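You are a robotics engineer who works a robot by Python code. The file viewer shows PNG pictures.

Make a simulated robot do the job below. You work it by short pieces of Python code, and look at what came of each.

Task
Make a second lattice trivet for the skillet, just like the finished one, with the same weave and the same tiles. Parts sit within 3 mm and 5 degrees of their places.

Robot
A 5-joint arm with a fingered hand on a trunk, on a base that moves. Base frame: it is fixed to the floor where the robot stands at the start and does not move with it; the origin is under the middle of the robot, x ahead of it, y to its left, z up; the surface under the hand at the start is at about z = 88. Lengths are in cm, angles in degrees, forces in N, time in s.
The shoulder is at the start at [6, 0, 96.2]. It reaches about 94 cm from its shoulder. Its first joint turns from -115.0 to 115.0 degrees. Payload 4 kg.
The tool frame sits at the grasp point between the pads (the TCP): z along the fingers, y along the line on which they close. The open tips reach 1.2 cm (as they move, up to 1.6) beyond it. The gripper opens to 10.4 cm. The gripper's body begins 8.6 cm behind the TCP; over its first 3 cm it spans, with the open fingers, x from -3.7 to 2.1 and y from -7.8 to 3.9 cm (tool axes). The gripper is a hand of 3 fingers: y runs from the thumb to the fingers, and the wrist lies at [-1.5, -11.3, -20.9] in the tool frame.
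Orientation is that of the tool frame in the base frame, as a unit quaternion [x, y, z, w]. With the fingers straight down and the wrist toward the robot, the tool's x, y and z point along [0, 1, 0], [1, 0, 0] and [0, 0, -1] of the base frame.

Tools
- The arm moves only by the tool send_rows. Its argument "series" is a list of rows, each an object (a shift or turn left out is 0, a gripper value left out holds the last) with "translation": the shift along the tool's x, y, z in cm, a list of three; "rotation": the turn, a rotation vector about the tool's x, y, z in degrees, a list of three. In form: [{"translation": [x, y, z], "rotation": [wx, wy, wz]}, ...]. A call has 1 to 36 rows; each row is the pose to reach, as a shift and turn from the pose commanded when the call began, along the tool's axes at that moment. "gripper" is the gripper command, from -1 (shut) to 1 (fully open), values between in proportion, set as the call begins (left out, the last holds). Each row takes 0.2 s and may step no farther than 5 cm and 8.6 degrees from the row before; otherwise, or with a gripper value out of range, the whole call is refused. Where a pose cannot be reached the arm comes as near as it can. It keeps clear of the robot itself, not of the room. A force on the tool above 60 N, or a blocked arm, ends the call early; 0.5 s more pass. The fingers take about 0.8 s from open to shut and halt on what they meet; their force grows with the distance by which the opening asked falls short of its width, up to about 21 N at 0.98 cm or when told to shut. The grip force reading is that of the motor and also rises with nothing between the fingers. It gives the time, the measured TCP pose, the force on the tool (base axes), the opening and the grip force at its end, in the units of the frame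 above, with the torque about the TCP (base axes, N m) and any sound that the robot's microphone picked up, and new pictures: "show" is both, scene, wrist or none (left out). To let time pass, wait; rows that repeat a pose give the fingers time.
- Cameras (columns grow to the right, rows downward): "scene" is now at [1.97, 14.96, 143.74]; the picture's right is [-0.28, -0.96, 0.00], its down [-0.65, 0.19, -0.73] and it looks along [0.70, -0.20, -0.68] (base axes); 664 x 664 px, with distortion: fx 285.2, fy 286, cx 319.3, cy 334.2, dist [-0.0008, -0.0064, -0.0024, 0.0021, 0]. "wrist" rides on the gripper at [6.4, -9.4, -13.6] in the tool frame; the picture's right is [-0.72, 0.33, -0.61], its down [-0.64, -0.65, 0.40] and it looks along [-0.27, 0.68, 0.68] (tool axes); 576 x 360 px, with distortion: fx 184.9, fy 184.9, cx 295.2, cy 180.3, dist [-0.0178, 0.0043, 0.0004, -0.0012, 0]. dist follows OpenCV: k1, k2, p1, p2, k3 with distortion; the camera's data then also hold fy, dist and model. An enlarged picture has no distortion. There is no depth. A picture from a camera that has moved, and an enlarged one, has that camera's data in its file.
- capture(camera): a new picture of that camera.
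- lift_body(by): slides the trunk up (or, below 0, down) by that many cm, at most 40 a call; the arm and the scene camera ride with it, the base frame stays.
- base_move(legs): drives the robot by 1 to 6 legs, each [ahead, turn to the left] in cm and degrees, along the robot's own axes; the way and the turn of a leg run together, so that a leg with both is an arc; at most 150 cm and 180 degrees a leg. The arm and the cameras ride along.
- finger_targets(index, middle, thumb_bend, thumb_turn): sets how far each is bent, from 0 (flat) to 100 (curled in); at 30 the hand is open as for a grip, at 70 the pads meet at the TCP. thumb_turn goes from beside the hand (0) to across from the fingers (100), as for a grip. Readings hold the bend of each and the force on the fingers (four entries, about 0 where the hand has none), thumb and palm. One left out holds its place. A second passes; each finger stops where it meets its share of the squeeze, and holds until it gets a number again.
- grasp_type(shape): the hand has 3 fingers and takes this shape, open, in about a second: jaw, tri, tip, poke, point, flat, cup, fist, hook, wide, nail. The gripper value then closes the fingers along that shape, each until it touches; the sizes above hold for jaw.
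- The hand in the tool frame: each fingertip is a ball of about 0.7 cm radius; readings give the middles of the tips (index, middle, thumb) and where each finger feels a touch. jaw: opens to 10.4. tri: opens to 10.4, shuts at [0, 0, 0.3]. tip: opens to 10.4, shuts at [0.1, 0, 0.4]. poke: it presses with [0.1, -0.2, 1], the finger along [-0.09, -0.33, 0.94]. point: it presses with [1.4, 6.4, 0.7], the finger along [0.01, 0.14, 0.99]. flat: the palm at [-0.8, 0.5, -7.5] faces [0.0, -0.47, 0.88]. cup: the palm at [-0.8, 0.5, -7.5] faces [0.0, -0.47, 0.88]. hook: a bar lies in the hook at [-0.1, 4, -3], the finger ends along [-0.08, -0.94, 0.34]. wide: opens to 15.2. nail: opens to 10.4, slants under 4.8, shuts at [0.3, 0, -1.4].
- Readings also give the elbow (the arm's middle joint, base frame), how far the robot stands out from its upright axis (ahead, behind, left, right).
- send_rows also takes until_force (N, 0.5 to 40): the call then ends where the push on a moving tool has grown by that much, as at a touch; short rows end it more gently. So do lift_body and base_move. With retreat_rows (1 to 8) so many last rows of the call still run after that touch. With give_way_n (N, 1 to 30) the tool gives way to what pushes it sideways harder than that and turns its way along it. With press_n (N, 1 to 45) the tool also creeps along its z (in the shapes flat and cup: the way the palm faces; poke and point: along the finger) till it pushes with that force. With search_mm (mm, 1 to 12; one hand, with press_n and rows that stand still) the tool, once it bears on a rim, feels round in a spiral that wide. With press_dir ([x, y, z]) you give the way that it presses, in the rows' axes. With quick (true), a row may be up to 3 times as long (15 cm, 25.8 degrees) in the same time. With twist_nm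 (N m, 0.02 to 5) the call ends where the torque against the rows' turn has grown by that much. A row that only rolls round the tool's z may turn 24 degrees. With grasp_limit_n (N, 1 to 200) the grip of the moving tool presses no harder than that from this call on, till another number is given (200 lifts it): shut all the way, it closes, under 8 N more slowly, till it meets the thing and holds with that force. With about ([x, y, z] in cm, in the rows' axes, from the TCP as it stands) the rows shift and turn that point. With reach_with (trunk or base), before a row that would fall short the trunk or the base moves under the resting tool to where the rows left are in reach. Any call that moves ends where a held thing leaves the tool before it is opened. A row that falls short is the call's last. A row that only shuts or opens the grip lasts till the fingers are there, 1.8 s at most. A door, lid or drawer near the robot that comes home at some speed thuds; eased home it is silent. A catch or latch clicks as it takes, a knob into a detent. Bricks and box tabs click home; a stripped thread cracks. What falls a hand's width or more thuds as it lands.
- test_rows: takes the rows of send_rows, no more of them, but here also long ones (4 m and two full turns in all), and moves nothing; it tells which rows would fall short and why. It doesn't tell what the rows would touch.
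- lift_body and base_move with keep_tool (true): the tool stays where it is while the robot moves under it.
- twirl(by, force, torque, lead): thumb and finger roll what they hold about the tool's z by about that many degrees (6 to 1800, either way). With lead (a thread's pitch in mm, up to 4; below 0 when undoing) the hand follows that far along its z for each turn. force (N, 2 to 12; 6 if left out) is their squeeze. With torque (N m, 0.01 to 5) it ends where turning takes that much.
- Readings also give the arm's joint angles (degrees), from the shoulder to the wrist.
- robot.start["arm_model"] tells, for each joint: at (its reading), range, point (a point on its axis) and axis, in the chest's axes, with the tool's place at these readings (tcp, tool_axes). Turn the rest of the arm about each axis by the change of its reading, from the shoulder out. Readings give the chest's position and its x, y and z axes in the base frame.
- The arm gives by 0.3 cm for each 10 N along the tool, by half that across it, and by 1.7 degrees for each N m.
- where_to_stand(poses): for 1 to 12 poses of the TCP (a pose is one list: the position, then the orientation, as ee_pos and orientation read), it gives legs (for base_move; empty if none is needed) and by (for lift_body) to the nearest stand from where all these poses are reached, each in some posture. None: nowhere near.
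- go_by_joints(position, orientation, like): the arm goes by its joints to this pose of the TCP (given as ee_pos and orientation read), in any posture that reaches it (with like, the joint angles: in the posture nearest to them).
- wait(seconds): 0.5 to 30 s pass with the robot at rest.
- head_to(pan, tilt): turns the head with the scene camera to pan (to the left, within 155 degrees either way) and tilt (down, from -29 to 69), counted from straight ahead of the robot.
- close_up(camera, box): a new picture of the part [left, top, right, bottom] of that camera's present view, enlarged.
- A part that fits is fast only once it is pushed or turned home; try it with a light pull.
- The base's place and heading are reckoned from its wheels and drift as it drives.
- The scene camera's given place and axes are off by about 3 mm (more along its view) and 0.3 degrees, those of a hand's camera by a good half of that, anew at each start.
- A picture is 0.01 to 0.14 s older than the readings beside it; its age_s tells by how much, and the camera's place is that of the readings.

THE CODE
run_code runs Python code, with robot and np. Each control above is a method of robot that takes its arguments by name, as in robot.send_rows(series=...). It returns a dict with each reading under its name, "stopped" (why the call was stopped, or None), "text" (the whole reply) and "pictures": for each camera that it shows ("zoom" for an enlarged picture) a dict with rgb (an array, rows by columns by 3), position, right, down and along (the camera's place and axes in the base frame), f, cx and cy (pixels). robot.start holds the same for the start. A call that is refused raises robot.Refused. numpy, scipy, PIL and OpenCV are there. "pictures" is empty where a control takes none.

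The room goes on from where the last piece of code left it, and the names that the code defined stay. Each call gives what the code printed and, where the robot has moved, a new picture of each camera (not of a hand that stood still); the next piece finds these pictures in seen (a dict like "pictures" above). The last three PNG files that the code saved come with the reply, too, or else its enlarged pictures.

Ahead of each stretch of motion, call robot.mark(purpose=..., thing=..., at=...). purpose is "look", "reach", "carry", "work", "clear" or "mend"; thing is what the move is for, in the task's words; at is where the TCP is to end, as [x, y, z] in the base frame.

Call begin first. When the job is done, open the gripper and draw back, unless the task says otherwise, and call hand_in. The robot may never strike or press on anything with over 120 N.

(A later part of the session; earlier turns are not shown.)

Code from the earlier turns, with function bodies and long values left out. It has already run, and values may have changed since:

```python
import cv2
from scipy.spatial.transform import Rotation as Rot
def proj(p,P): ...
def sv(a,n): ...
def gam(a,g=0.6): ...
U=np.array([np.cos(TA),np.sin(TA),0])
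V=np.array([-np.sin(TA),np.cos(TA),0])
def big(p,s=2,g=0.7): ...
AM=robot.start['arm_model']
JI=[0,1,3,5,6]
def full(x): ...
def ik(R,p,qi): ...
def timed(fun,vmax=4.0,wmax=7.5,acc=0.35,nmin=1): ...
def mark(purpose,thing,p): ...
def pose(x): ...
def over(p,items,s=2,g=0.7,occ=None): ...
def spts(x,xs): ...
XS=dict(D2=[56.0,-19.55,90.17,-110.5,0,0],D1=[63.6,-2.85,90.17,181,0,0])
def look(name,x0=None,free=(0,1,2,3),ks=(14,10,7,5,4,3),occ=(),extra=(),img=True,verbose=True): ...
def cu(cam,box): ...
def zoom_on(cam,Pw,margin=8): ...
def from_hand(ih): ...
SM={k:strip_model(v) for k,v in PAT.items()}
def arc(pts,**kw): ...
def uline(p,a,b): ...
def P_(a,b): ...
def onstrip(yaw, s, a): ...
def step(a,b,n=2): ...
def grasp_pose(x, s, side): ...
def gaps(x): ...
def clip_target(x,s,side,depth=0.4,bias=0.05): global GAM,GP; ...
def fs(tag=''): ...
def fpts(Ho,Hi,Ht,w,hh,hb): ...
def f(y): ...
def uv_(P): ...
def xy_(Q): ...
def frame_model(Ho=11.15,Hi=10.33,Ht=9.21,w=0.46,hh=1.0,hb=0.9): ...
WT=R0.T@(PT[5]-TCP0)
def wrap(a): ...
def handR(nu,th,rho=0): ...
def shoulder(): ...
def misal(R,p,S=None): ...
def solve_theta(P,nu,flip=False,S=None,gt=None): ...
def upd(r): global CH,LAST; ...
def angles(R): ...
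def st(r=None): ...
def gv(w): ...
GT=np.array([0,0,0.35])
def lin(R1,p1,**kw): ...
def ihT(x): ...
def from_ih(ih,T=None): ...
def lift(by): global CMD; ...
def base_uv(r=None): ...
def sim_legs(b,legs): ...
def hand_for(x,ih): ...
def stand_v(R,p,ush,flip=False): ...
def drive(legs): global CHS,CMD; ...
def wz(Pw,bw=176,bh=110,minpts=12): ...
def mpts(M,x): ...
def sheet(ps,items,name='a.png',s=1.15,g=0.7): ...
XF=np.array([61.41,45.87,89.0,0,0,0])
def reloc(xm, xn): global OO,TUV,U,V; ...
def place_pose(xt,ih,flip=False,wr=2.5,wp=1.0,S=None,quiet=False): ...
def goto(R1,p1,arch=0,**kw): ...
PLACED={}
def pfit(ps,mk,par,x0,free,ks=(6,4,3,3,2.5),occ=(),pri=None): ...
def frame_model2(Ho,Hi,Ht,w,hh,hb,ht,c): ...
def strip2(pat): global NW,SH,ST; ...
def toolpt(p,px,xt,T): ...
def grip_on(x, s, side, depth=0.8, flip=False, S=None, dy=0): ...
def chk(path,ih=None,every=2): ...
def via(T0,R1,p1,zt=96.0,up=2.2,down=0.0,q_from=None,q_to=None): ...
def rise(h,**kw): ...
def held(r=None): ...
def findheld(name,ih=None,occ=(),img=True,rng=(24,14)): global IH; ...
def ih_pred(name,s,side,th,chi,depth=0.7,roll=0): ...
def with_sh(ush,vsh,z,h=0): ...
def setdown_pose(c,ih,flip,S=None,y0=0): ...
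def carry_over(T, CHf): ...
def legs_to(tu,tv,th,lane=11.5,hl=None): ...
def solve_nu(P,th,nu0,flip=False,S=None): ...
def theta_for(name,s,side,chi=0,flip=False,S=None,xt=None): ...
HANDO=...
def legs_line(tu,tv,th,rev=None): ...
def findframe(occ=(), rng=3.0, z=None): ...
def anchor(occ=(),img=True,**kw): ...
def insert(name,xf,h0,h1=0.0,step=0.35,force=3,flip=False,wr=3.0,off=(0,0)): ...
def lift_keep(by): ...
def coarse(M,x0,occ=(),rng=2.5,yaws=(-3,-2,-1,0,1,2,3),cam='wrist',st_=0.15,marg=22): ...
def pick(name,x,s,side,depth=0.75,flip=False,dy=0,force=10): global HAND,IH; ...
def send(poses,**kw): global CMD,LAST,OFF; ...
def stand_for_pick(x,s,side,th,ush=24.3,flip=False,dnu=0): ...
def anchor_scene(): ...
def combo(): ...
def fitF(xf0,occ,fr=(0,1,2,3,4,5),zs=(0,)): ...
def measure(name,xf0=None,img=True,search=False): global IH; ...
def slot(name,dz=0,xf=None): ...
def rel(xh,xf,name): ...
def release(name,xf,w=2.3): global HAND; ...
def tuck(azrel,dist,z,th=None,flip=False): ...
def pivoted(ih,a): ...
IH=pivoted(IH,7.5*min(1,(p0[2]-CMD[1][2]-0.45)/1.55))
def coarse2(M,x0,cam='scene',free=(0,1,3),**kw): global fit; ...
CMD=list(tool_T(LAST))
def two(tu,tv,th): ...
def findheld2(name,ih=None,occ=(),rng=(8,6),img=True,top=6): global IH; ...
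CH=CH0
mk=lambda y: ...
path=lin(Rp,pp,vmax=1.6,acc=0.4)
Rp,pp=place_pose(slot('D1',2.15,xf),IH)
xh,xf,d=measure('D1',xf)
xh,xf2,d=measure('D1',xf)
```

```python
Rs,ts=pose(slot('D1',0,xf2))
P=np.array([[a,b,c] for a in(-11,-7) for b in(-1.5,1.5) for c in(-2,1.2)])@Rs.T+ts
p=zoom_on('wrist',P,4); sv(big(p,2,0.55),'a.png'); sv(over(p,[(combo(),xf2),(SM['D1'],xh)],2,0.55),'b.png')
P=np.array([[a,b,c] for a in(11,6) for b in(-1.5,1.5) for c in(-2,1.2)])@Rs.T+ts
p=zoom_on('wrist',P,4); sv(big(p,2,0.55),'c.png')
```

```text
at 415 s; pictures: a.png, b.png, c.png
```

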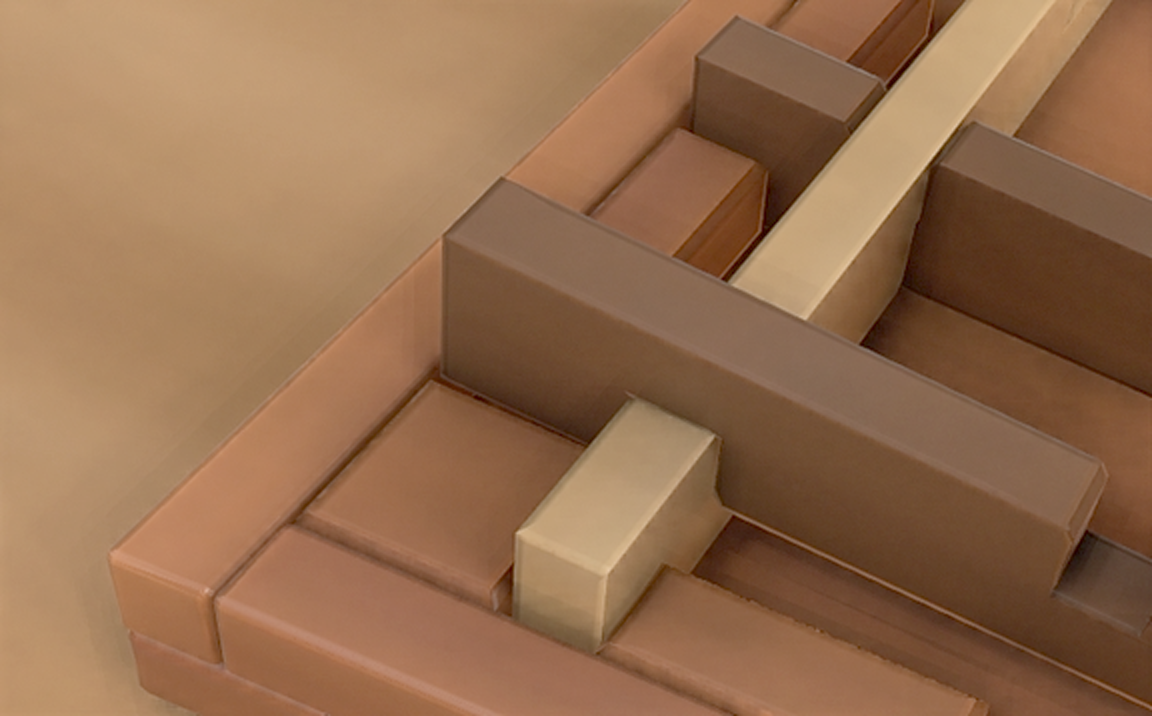

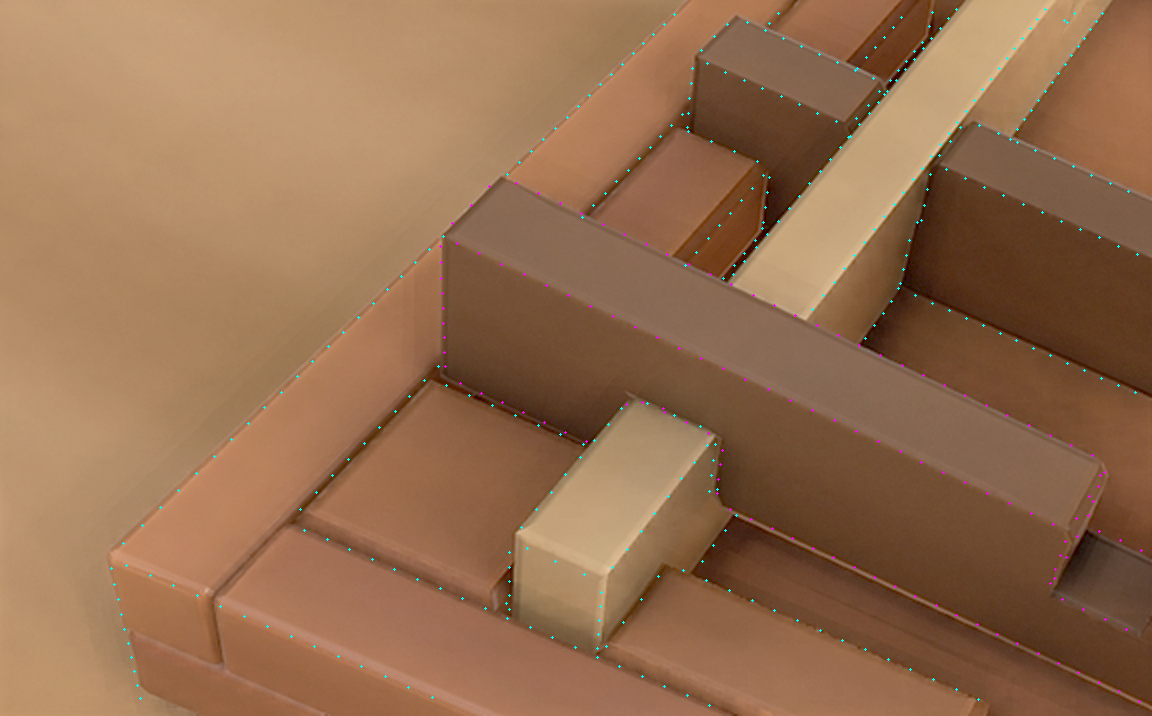

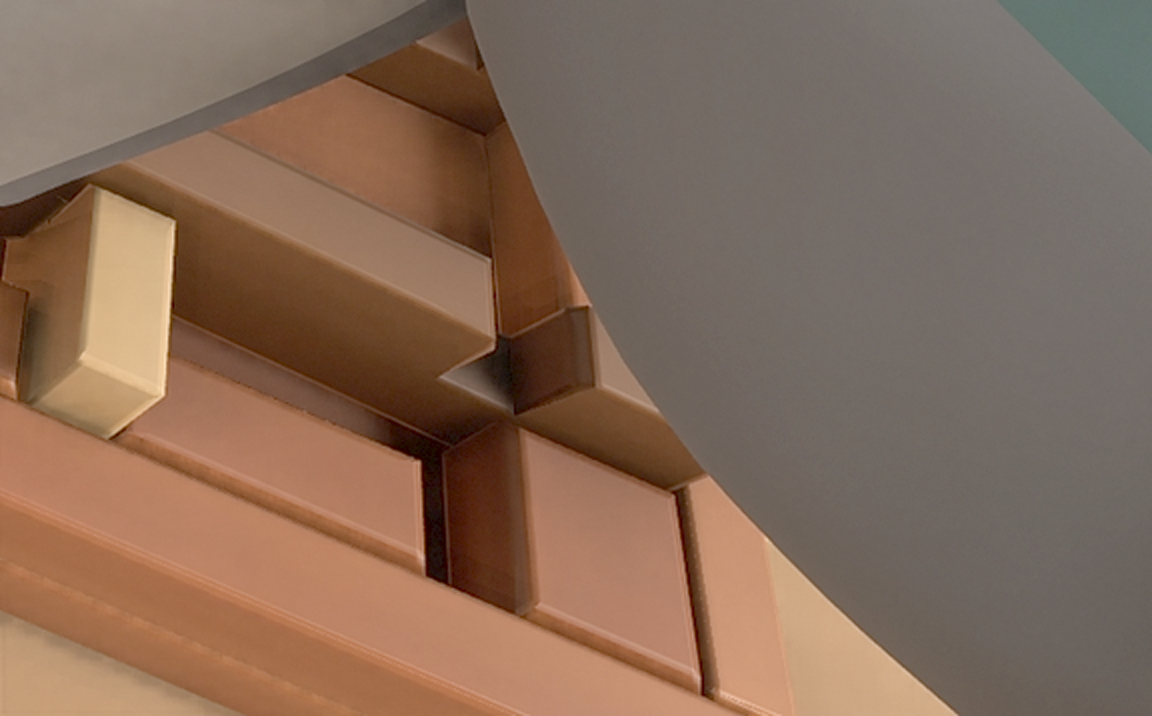

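```python
def nudge(dyaw=0,du=0,dv=0,dz=0,n=2,force=4,dth=0):
    R,p=CMD; G=p+R@GT; R2=Rot.from_euler('z',dyaw,degrees=True).as_matrix()@R; G2=G+du*U+dv*V; p2=G2-R2@GT
    rows=[(R2,p2)]+[(R2,p2+[0,0,dz*k/n]) for k in range(1,n+1)] if dz else [(R2,p2)]
    r=send(rows,until_force=force); st(); return r
r=nudge(dyaw=0.7,du=-0.04,dz=-0.35)
xh,xf2,d=measure('D1',xf2)
```

```text
STOPPED stopped in row 3: the force on the tool changed by as much as was asked; the commanded pos
t 416.6 pinch [54.02 47.67 91.15] [ -2.38 -22.64  -6.07] cmd [53.56 47.58 91.17] [ -1.98 -22.8   -5.62] F [ 0.24 -0.45  1.8 ] q [ 66.4  34.3 137.2 -39.6  31. ] chest z 117.45
   w 0.29 gf 9.0 bend [70.0, 70.0, 67.0, 100.0] ff [7.6, 2.1, 0.1, 0.0, 9.7, 0.0] tips [[0.49, 0.6, 0.46], [-1.09, 0.7, 0.43], [0.04, -1.13, 0.36]] touch [[0.49, 0.23, 0.43], [-1.08, 0.28, 0.34], [0.06, -0.61, 0.27]] 
fit [ 53.23  45.63  91.72 -89.35   3.17   1.95] n 230 rms 0.76
fit [61.42 45.81 88.96  0.43  0.42  0.34] n 1728 rms 0.77
vs slot (along, across, up): start [ 0.04 -0.18  1.21] mid [ 0.03 -0.14  0.72] end [ 0.02 -0.1   0.24] roll 1.9
at 417 s; pictures: scene, wrist, a.png
```

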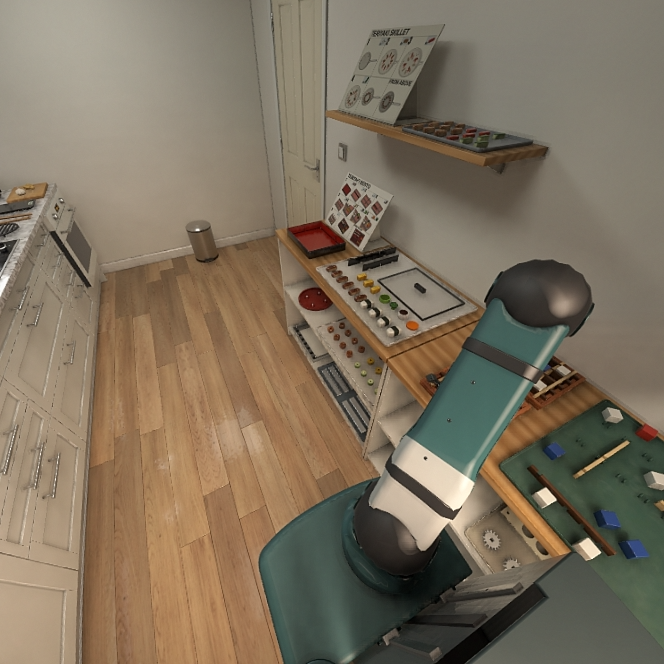

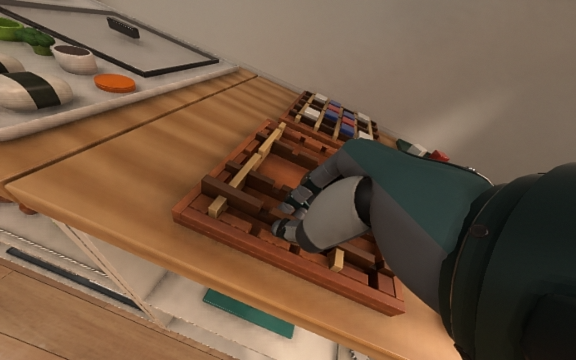

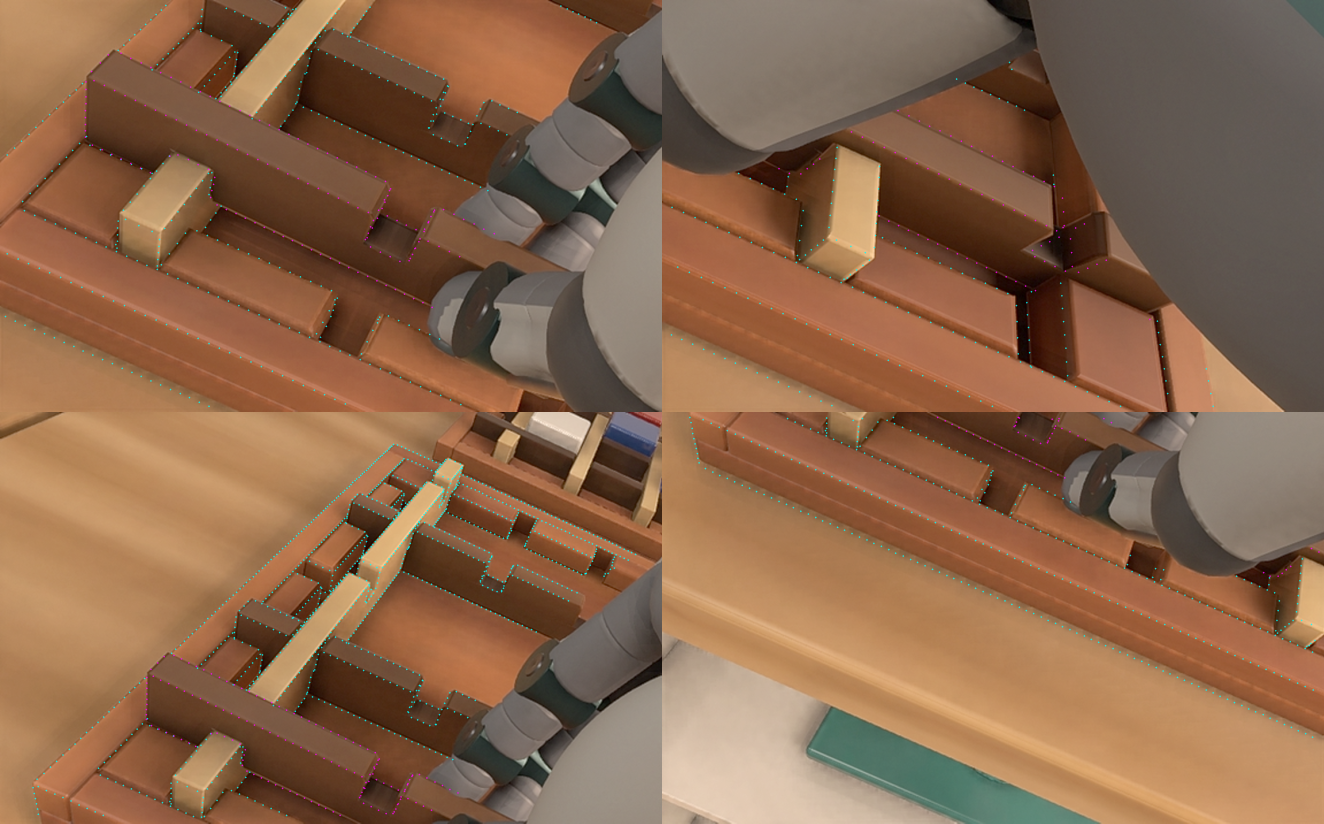

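```python
Rs,ts=pose(slot('D1',0,xf2))
P=np.array([[a,b,c] for a in(-10.5,-7.2) for b in(-1.0,0.6) for c in(-1.2,0.6)])@Rs.T+ts
p=zoom_on('wrist',P,2); print(p['rgb'].shape); sv(big(p,2,0.5),'a.png')
c=proj(p,np.array([[-8,-0.4,-0.4]])@Rs.T+ts)[0].astype(int); print(c)
a=gam(p['rgb'],0.5)[max(0,c[1]-90):c[1]+70,max(0,c[0]-150):c[0]+90]; sv(cv2.resize(a,None,fx=5,fy=5,interpolation=cv2.INTER_CUBIC),'b.png')
```

```text
(358, 576, 3)
[353 227]
at 417 s; pictures: a.png, b.png
```

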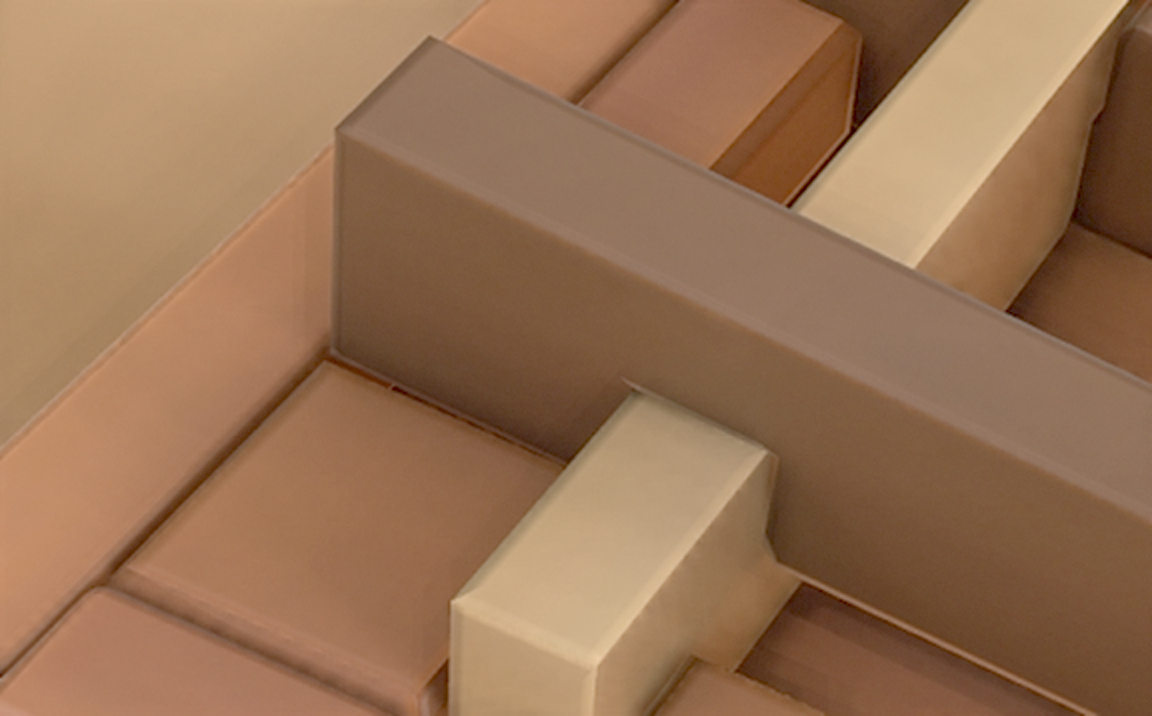

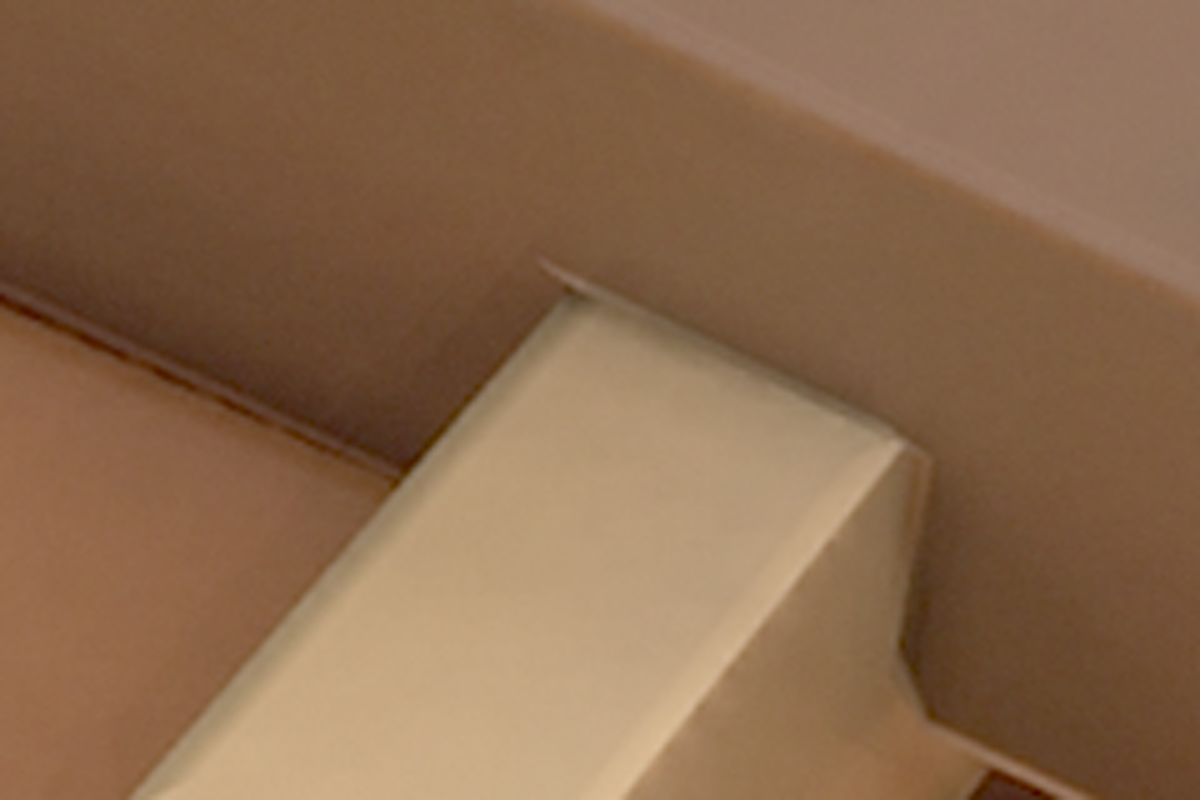

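```python
mark('clear','dark strip',CMD[1]+[0,0,6])
r=send([CMD,CMD],gripper=gv(2.3)); st(); HAND=HANDO
M=combo(); xf=xf2
xd,pa,pb=look('D1',(slot('D1',0,xf)),free=(0,1,2,3,4,5),img=False,occ=[(M,xf)])
xf,pz=fitF(xf,[(SM['D1'],xd)]); d=rel(xd,xf,'D1'); sheet([pa,pb],[(M,xf),(SM['D1'],xd)])
```

```text
t 417.9 pinch [53.84 47.74 91.27] [ -2.33 -22.75  -6.16] cmd [53.56 47.58 91.17] [ -1.98 -22.8   -5.62] F [ 1.98 -0.09  2.77] q [ 66.3  34.  137.4 -39.4  31. ] chest z 117.45
   w 2.8 gf 0.0 bend [61.0, 61.0, 57.0, 100.0] ff [0.0, 0.0, 0.0, 0.0, 5.8, 0.0] tips [[0.63, 1.9, 0.42], [-1.03, 1.83, 0.34], [0.08, -2.17, 0.19]] touch [None, None, [-0.49, -2.41, 1.0]] 
fit [ 53.45  45.73  90.91 -89.41   0.5   -0.85] n 152 rms 0.57
fit [61.49 45.83 88.79  0.44  0.41  0.34] n 1676 rms 0.72
vs slot (along, across, up): start [ 0.02 -0.09  0.11] mid [ 0.02 -0.06  0.09] end [ 0.02 -0.04  0.06] roll -0.9
at 418 s; pictures: scene, wrist, a.png
```

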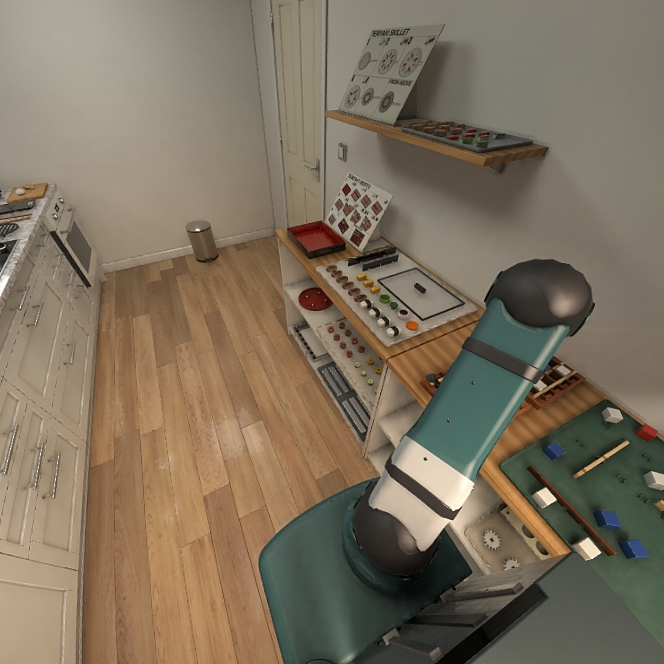

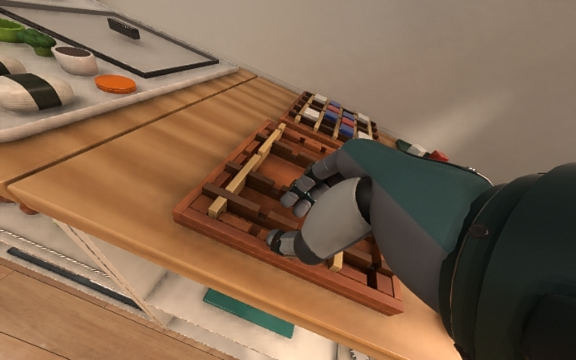

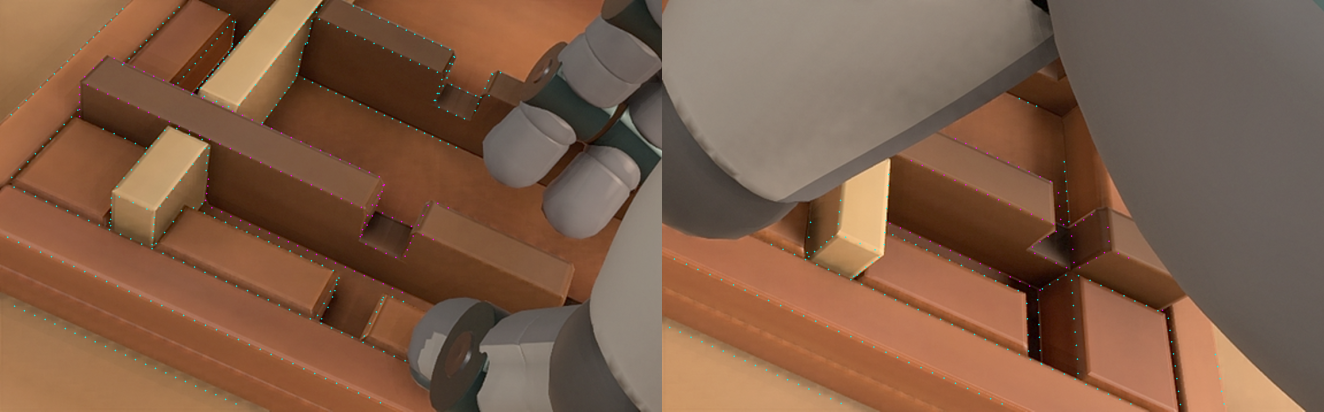

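```python
PLACED['D1']=1; reloc(xf,XF); XF[2]=88.97; print(base_uv())
x=XS['L3']
for th in(-35,-36,-37,-38,-39): print(th,stand_for_pick(x,-2,1,th,24.3))
CH0=CH
for vs in(78,80):
    CH=with_sh(24.3,vs,117.5); th,R,p=grip_on(x,-2,1,0.65); q,e=ik(R,p,full([50,60,60,20,50])); q2,e2=ik(R,p+[0,0,5],q); print(vs,round(th,1),q[JI].round(0),round(e,2),q2[JI].round(0),round(e2,2))
    ih=(R.T@pose(x)[0],R.T@(pose(x)[1]-p))
    for c in([62,65,89.75],[60,65,89.75],[58,65,89.75]):
        xs,(Rs,ps)=setdown_pose(c,ih,True,y0=30); qs,e=ik(Rs,ps,full([20,50,80,80,-130])); print('  set',xs.round(1),qs[JI].round(0),round(e,2),uv_(spts(xs,[-10.2,10.2])).round(1)[[0,-1]].tolist())
        for s in(-2,2):
            th2,R2,p2=grip_on(xs,s,-1,0.47); q3,e3=ik(R2,p2,full([20,20,130,-20,37])); print('     repick',s,round(th2,1),q3[JI].round(0),round(e3,2))
CH=CH0; print([AM['range'][j] for j in JI])
```

```text
[10.81 21.32 87.86]
-35 (np.float64(86.6), np.float64(71.2))
-36 (np.float64(84.8), np.float64(69.5))
-37 (np.float64(83.1), np.float64(67.9))
-38 (np.float64(81.4), np.float64(66.4))
-39 (np.float64(79.9), np.float64(65.0))
78 -40.3 [52. 72. 57. -2. 55.] 0.0 [52. 66. 60.  1. 55.] 0.0
  set [62.  65.  89.8 33.8  0.   0. ] [  16.   63.   79.   91. -125.] 0.0 [[53.9, 58.8, 89.8], [70.1, 71.2, 87.8]]
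     repick -2 -25.4 [ 26.  34. 147. -43.  38.] 1.3
     repick 2 -30.9 [ 22.  37. 147. -51.  45.] 0.0
  set [60.  65.  89.8 33.   0.   0. ] [  16.   60.   84.   88. -125.] 0.0 [[51.8, 58.9, 89.8], [68.2, 71.1, 87.8]]
     repick -2 -24.8 [ 28.  33. 147. -40.  37.] 2.7
     repick 2 -30.5 [ 23.  37. 147. -48.  44.] 1.5
  set [58.  65.  89.8 32.1  0.   0. ] [  17.   58.   89.   85. -125.] 0.0 [[49.7, 59.1, 89.8], [66.3, 70.9, 87.8]]
     repick -2 -24.2 [ 29.  33. 147. -36.  36.] 4.04
     repick 2 -30.1 [ 24.  36. 147. -45.  43.] 2.97
80 -38.9 [53. 76. 49.  4. 53.] 0.0 [53. 70. 53.  6. 53.] 0.0
  set [62.  65.  89.8 31.8  0.   0. ] [  18.   63.   78.   91. -127.] 0.0 [[53.6, 59.1, 89.8], [70.4, 70.9, 87.8]]
     repick -2 -24.8 [ 29.  34. 147. -44.  37.] 0.65
     repick 2 -30.1 [ 25.  37. 146. -49.  44.] 0.0
  set [60.  65.  89.8 30.9  0.   0. ] [  19.   60.   83.   88. -127.] 0.0 [[51.6, 59.2, 89.8], [68.4, 70.8, 87.8]]
     repick -2 -24.2 [ 30.  33. 147. -40.  36.] 2.04
     repick 2 -29.7 [ 26.  36. 147. -48.  43.] 0.83
  set [58.  65.  89.8 29.9  0.   0. ] [  20.   58.   88.   85. -127.] 0.0 [[49.5, 59.4, 89.8], [66.5, 70.6, 87.8]]
     repick -2 -23.7 [ 32.  33. 147. -37.  36.] 3.38
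     repick 2 -29.4 [ 27.  36. 147. -46.  43.] 2.28
[[-112.0, 112.0], [-18.0, 155.0], [2.0, 147.0], [-115.0, 115.0], [-172.0, 172.0]]
at 418 s; pictures: none, as the robot has not moved
```

```python
CH0=CH
for vs,zc in((74,117.5),(76,117.5),(78,117.5),(80,117.5)):
    CH=with_sh(24.3,vs,zc); th,R,p=grip_on(x,3.2,1,0.62); q,e=ik(R,p,full([50,60,60,20,50])); q2,e2=ik(R,p+[0,0,5],q); print(vs,round(th,1),q[JI].round(0),round(e,2),q2[JI].round(0),round(e2,2))
    ih=(R.T@pose(x)[0],R.T@(pose(x)[1]-p))
    for c in([65,65,89.75],[62,65,89.75]):
        xs,(Rs,ps)=setdown_pose(c,ih,True,y0=30); qs,e=ik(Rs,ps,full([20,50,80,80,-130])); print('  set',xs.round(1),qs[JI].round(0),round(e,2),uv_(spts(xs,[-10.2,10.2])).round(1)[[0,-1]].tolist())
        for s in(2,):
            th2,R2,p2=grip_on(xs,s,-1,0.47); q3,e3=ik(R2,p2,full([20,20,130,-20,37])); print('     repick',s,round(th2,1),q3[JI].round(0),round(e3,2))
CH=CH0
for th in(-23,-24,-25,-26):
    ih=ih_pred('L3',2,-1,th,0,0.47); Rh,ph=hand_for(slot('L3'),ih); v=stand_v(Rh,ph,24.3); w=uv_(ph+Rh@WT); print(th,round(v,1),np.hypot(w[0]-24.3,w[1]-v).round(1))
```

```text
74 -38.5 [ 53.  62.  79. -12.  53.] 0.0 [53. 56. 81. -8. 53.] 0.0
  set [65.  65.  89.8 46.8  0.   0. ] [   4.   68.   65.   98. -127.] 0.0 [[58.4, 57.2, 89.8], [71.6, 72.8, 87.8]]
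     repick 2 -24.1 [ 15.  35. 143. -40.  37.] 0.0
  set [62.  65.  89.8 46.5  0.   0. ] [   4.   64.   75.   92. -127.] 0.0 [[55.4, 57.2, 89.8], [68.6, 72.8, 87.8]]
     repick 2 -23.3 [ 16.  33. 147. -43.  36.] 0.16
76 -37.1 [54. 64. 73. -8. 51.] 0.0 [54. 58. 76. -4. 51.] 0.0
  set [65.  65.  89.8 44.9  0.   0. ] [   6.   68.   65.   97. -129.] 0.0 [[58.2, 57.4, 89.8], [71.8, 72.6, 87.8]]
     repick 2 -23.4 [ 17.  35. 142. -39.  36.] 0.0
  set [62.  65.  89.8 44.4  0.   0. ] [   7.   64.   75.   92. -129.] 0.0 [[55.1, 57.4, 89.8], [68.9, 72.6, 87.8]]
     repick 2 -22.6 [ 19.  33. 146. -42.  35.] 0.0
78 -35.8 [55. 66. 67. -3. 50.] 0.0 [55. 60. 70. -0. 50.] 0.0
  set [65.  65.  89.8 43.   0.   0. ] [   9.   68.   64.   97. -130.] 0.0 [[58.0, 57.6, 89.8], [72.0, 72.4, 87.8]]
     repick 2 -22.7 [ 20.  35. 140. -38.  35.] 0.0
  set [62.  65.  89.8 42.3  0.   0. ] [  10.   64.   74.   92. -130.] 0.0 [[54.9, 57.7, 89.8], [69.1, 72.3, 87.8]]
     repick 2 -22.0 [ 21.  33. 145. -41.  34.] 0.0
80 -34.6 [56. 69. 61.  1. 49.] 0.0 [56. 63. 64.  4. 49.] 0.0
  set [65.  65.  89.8 41.2  0.   0. ] [  12.   68.   63.   97. -131.] 0.0 [[57.7, 57.8, 89.8], [72.3, 72.2, 87.8]]
     repick 2 -22.1 [ 22.  35. 139. -36.  34.] 0.0
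  set [62.  65.  89.8 40.3  0.   0. ] [  13.   64.   73.   92. -131.] 0.0 [[54.6, 57.9, 89.8], [69.4, 72.1, 87.8]]
     repick 2 -21.4 [ 24.  33. 144. -39.  33.] 0.0
-23 113.9 63.9
-24 111.1 61.2
-25 108.5 58.8
-26 106.1 56.5
at 418 s; pictures: none, as the robot has not moved
```

```python
p=cu('scene',[440,110,570,200]); sv(big(p,1.5,0.8),'a.png'); print(p['rgb'].shape)
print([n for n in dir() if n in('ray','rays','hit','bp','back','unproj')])
PS=p
```

```text
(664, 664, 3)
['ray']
at 418 s; pictures: a.png
```

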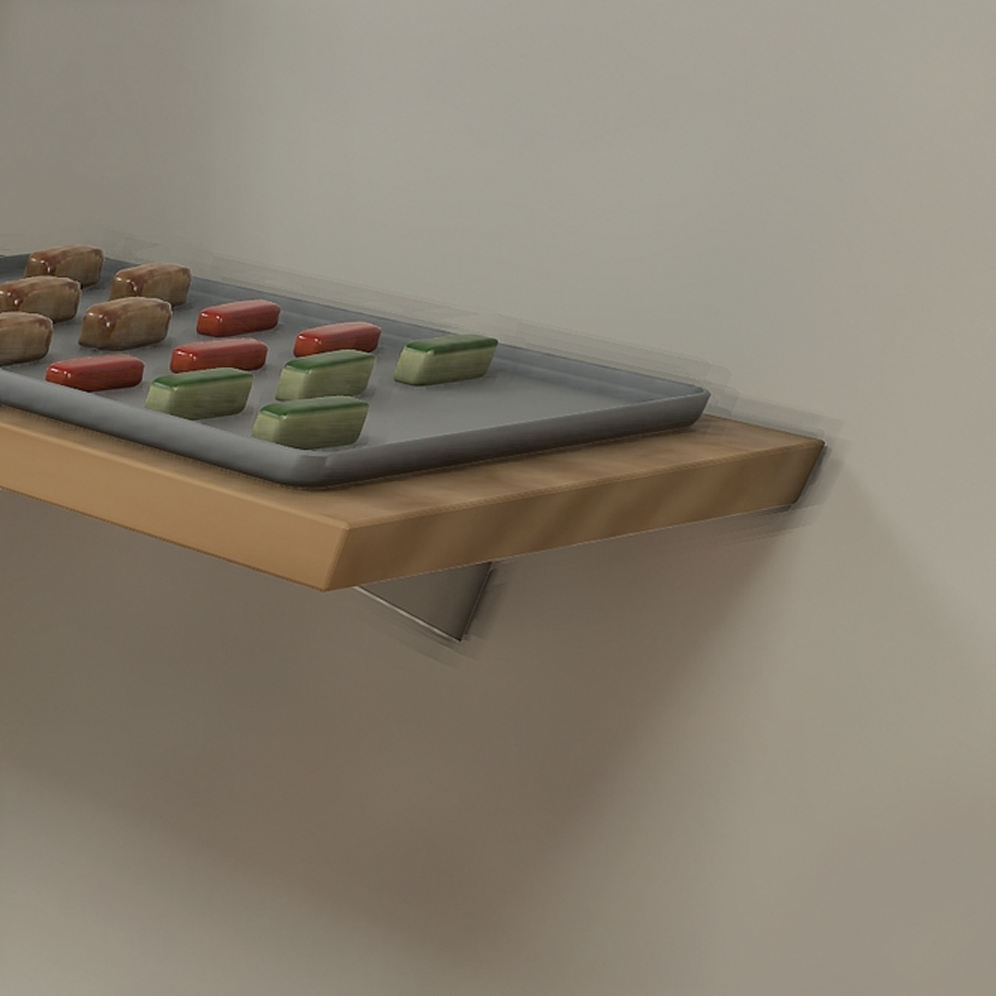

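```python
def rayp(p,x,y):
    d=np.array(p['along'])+(x-p['cx'])/p['f']*np.array(p['right'])+(y-p['cy'])/p['f']*np.array(p['down']); o=uv_(p['position']); return o,uv_(np.array(p['position'])+d)-o
o,d=rayp(PS,795/1.5,504/1.5); B=o+d*(99-o[0])/d[0]; o,d=rayp(PS,327/1.5,590/1.5); A=o+d*(B[2]-o[2])/d[2]; print(A,B)
```

```text
[ 73.89  78.48 142.55] [ 99.    78.14 142.55]
at 418 s; pictures: none, as the robot has not moved
```

```python
r=rise(6.5)
b=base_uv(); L=two(18.2,78.5,0); print(L,sim_legs(b,L)[[60,120]])
mark('reach','light strip',xy_([72.5,16.4,89.5]))
drive(L); st()
```

```text
[[51.97, 0.0], [8.35, -87.86]] [[12.76 73.26 87.86]
 [18.2  78.5  -0.  ]]
drive None 426.8 [40.57, 70.94, -17.7] [18.47 79.04 -1.15] 
t 426.8 pinch [45.58 36.36 97.66] [-91.87 -22.52  -6.15] cmd [45.56 36.82 97.81] [-91.43 -22.8   -5.62] F [-0.36 -0.21  0.2 ] q [ 66.4  21.6 139.2 -28.8  30.9] chest z 117.59
   w 2.4 gf 0.2 bend [61.0, 61.0, 60.0, 100.0] ff [0.0, 0.0, 0.0, 0.0, 0.1, 0.1] tips [[0.63, 1.9, 0.42], [-1.03, 1.83, 0.34], [0.02, -2.03, 0.32]] touch None
at 427 s; pictures: scene, wrist
```

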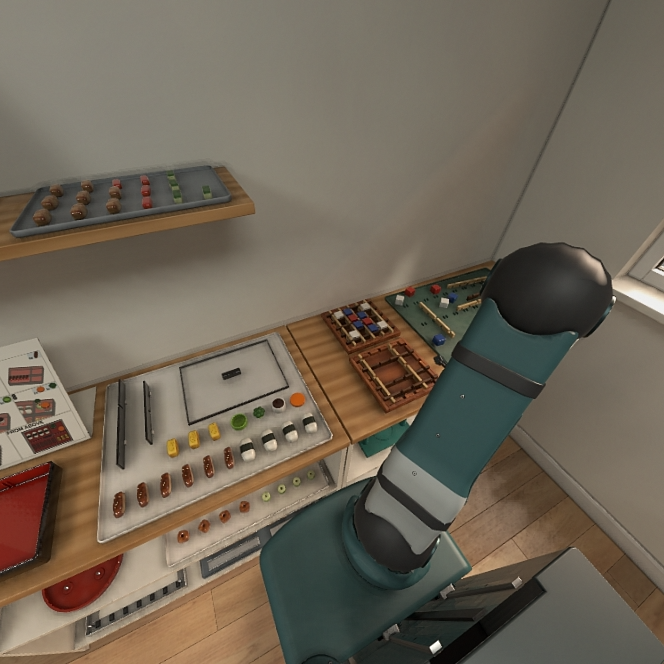

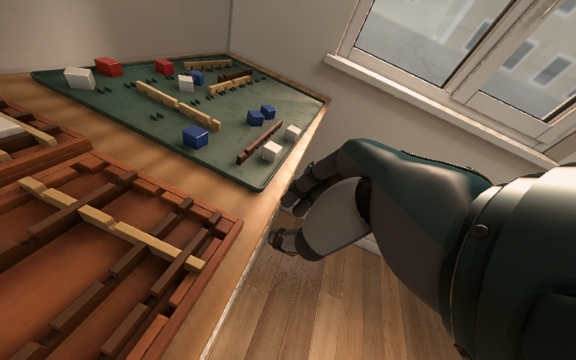

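```python
anchor(rng=2.5)
x,p=coarse2(SM['L3'],XS['L3'],cam='wrist',rng=1.4,st_=0.2,marg=12,yaws=(-2,-1,0,1,2)); print(x)
sv(over(p,[(SM['L3'],x)]),'a.png')
th,Rg,pg=grip_on(x,3.2,1,0.62); print(th)
path=timed(via(CMD,Rg,pg+[0,0,3.0],zt=97.5,up=0,down=0.8),vmax=4); chk(path)
```

```text
frame search 0.0284 0.1 -0.7 -1
fit [61.39 45.42 89.26 -0.71  0.    0.  ] n 989 rms 1.13
base [18.07 78.96 -0.44] shoulder [ 24.07  78.91 117.6 ]
coarse 0.039 0.2 -0.2 0
fit [ 75.94  16.09  90.13 176.8    0.     0.  ] n 400 rms 0.79
[ 75.94  16.09  90.13 176.8    0.     0.  ]
-36.45591023465708
0 [45.9 36.7 97.9] [-91. -23.  -6.] low 96.6(1) [ 66.  22. 138. -28.  31.] e0.01 
2 [49.  32.9 97.5] [-91. -24.  -5.] low 96.3(1) [ 65.  27. 130. -25.  34.] e0.01 
4 [54.3 27.4 97.5] [-92. -27.  -4.] low 96.3(1) [ 62.  35. 116. -19.  37.] e0.01 
6 [60.1 22.6 97.5] [-92. -30.  -3.] low 96.3(1) [ 60.  42. 100. -12.  42.] e0.00 
8 [66.5 18.6 97.5] [-93. -33.  -2.] low 96.4(1) [57. 51. 84. -4. 46.] e0.00 
10 [72.2 16.4 95.2] [-93. -36.  -0.] low 94.2(0) [55. 61. 68.  1. 51.] e0.00 
12 [72.5 16.3 92.8] [-93. -36.  -0.] low 91.7(0) [54. 65. 66. -0. 51.] e0.00 
rows 13 worst ik 0.01
at 427 s; pictures: c.png, a.png
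```

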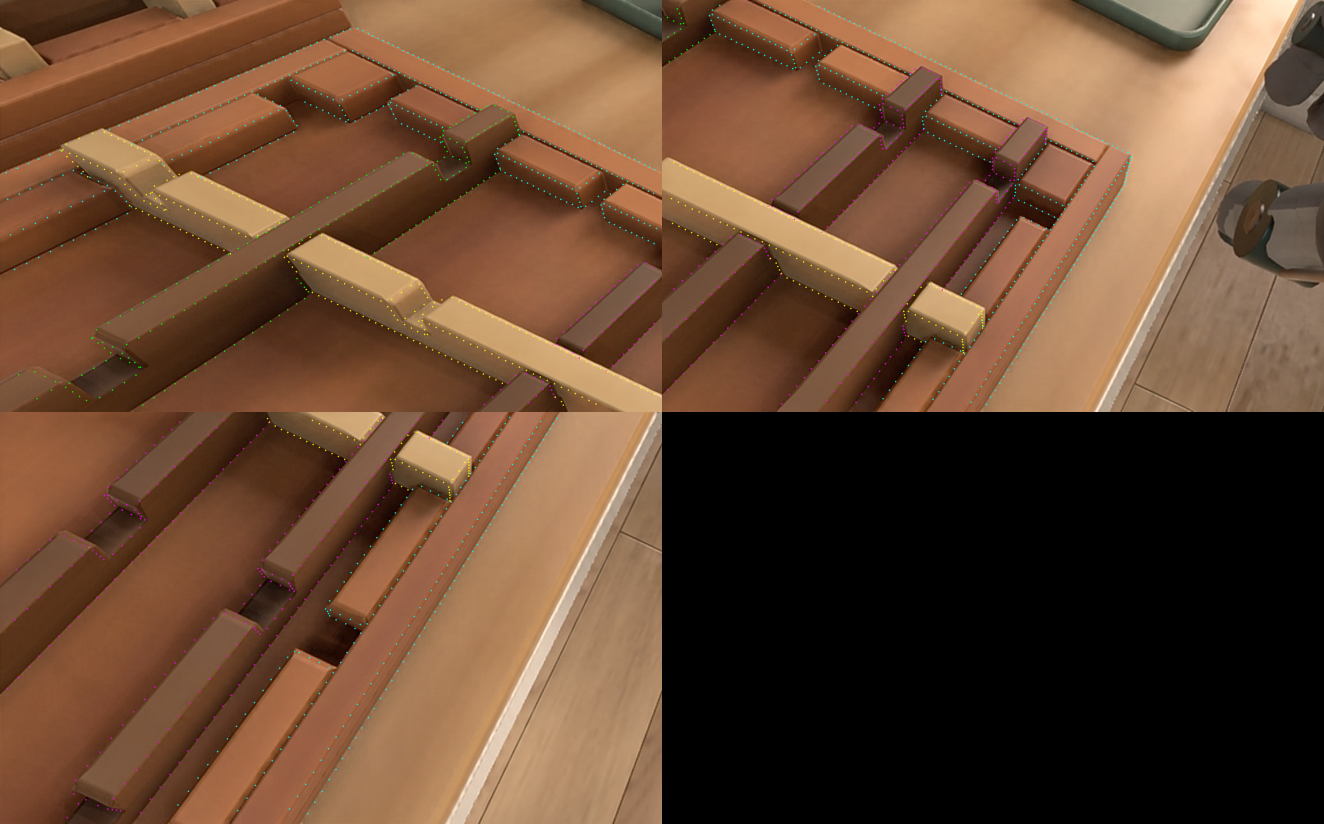

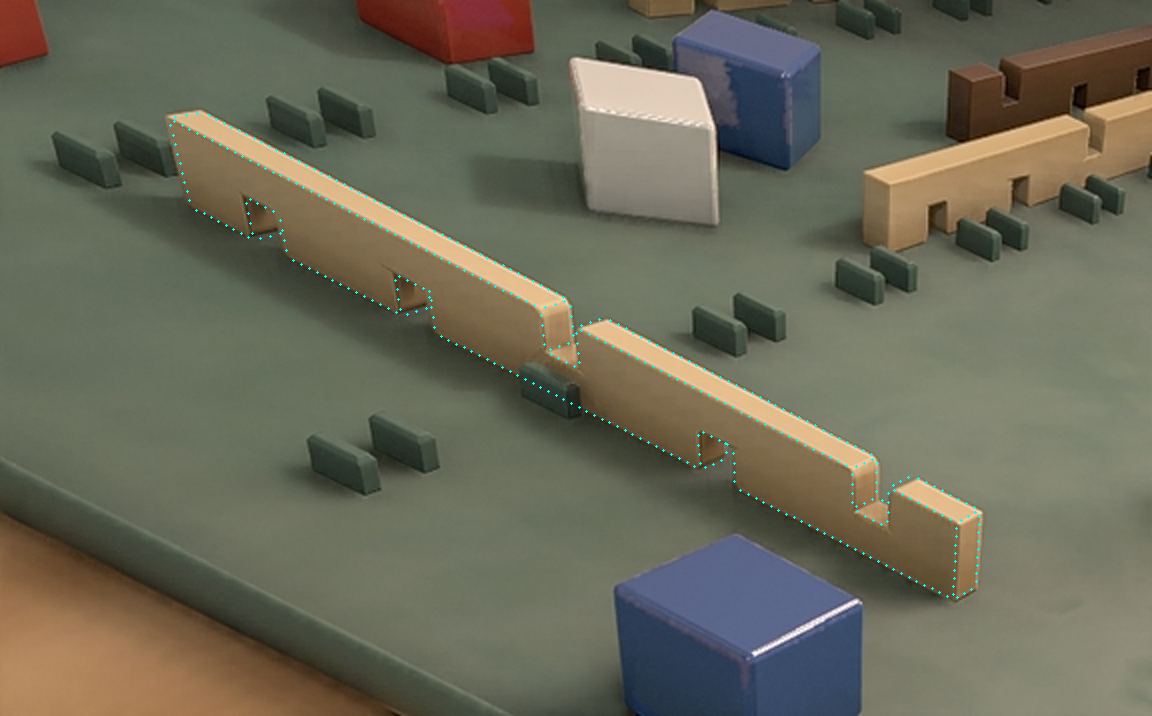

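```python
XS['L3']=x
upd(robot.grasp_type(shape='tip'))
r=send(path,gripper=gv(2.4)); st()
x,pa,pb=look('L3',XS['L3'],free=(0,1,2,3),img=False); sheet([pa,pb],[(SM['L3'],x)])
```

```text
t 431.5 pinch [72.71 15.56 92.39] [-93.43 -36.27  -0.15] cmd [72.75 16.26 92.51] [-93.2  -36.45  -0.  ] F [-0.73 -0.02  0.3 ] q [54.9 65.5 63.9  0.4 50.5] chest z 117.59
   w 2.32 gf 0.1 bend [60.0, 93.0, 61.0, 100.0] ff [0.0, 0.1, 0.1, 0.0, 0.0, 0.0] tips [[0.01, 1.91, 0.47], [-0.92, -0.38, -4.69], [-0.02, -2.0, 0.27]] touch None 
fit [ 75.68  16.43  90.44 176.5    0.     0.  ] n 250 rms 0.80
at 432 s; pictures: scene, wrist, a.png
```

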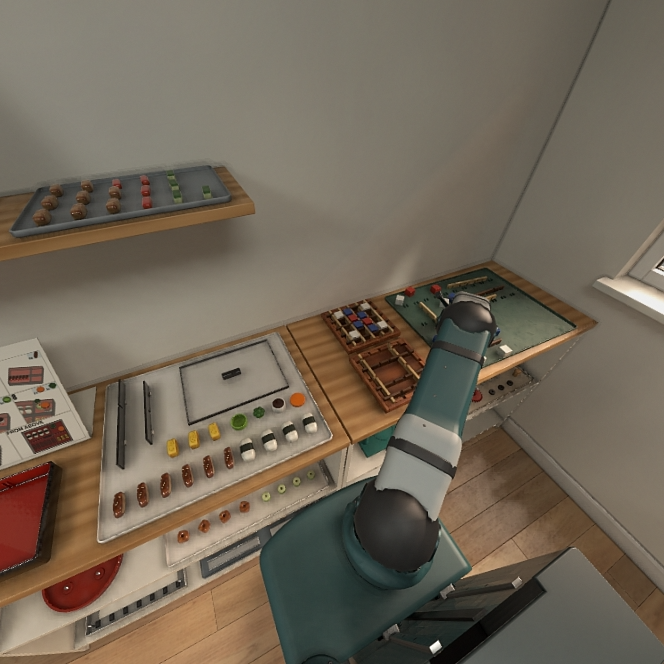

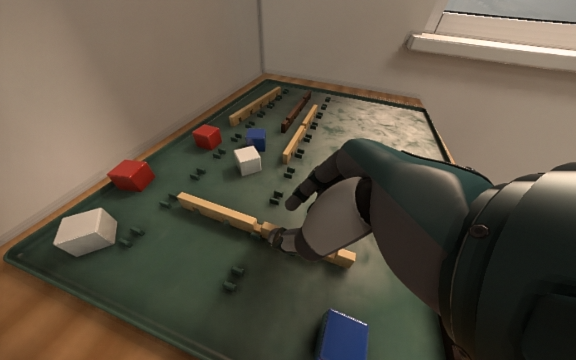

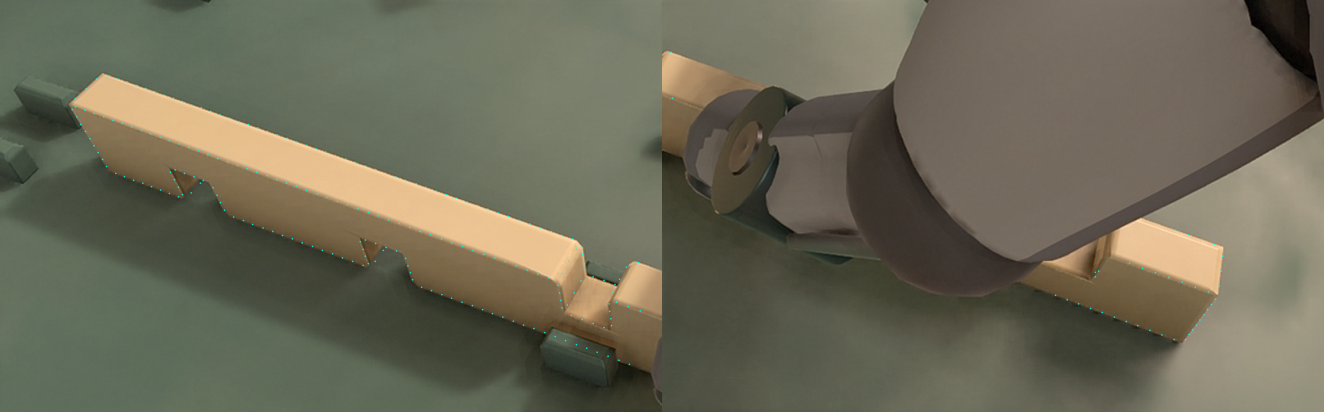

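```python
XS['L3']=x
ok=pick('L3',x,3.0,1,depth=0.62,force=11); print(ok)
if ok:
    IH0=IH
    mark('carry','light strip',xy_([66,67,89.2]))
    r=rise(3.0); st()
    xh=findheld2('L3',rng=(14,10)); print(xh, held())
```

```text
theta -37.0
t 435.0 pinch [72.73 15.88 89.76] [-93.46 -36.82  -0.52] cmd [72.68 16.61 89.82] [-93.5  -37.05  -0.  ] F [-0.15 -0.52  0.1 ] q [54.8 68.  64.2 -2.7 50.8] chest z 117.59
   w 0.46 gf 10.7 bend [69.0, 97.0, 67.0, 100.0] ff [10.5, 0.0, 0.0, 0.1, 10.1, 0.1] tips [[0.13, 0.7, 0.32], [-0.89, -0.33, -5.36], [0.07, -1.04, 0.26]] touch [[0.05, 0.27, 0.43], None, [0.03, -0.51, 0.2]] 
True
t 436.2 pinch [72.53 15.82 92.94] [-93.46 -36.82  -0.52] cmd [72.68 16.61 92.82] [-93.5  -37.05  -0.  ] F [-0.22  0.04 -0.6 ] q [54.8 64.2 66.1 -0.9 50.8] chest z 117.59
   w 0.46 gf 10.7 bend [69.0, 100.0, 67.0, 100.0] ff [9.9, 0.0, 0.0, 0.1, 9.8, 0.1] tips [[0.13, 0.7, 0.32], [-0.86, -0.15, -5.92], [0.07, -1.04, 0.26]] touch [[0.09, 0.31, 0.44], None, [-0.01, -0.5, 0.15]] 
search 0.0365 [-0.91 -0.84  1.14 -0.03 -0.16 -0.02]
fit [ 75.7   16.47  93.36 175.64  -0.44  -0.99] n 266 rms 0.68
[ 75.7   16.47  93.36 175.64  -0.44  -0.99] True
at 436 s; pictures: scene, wrist, a.png
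```

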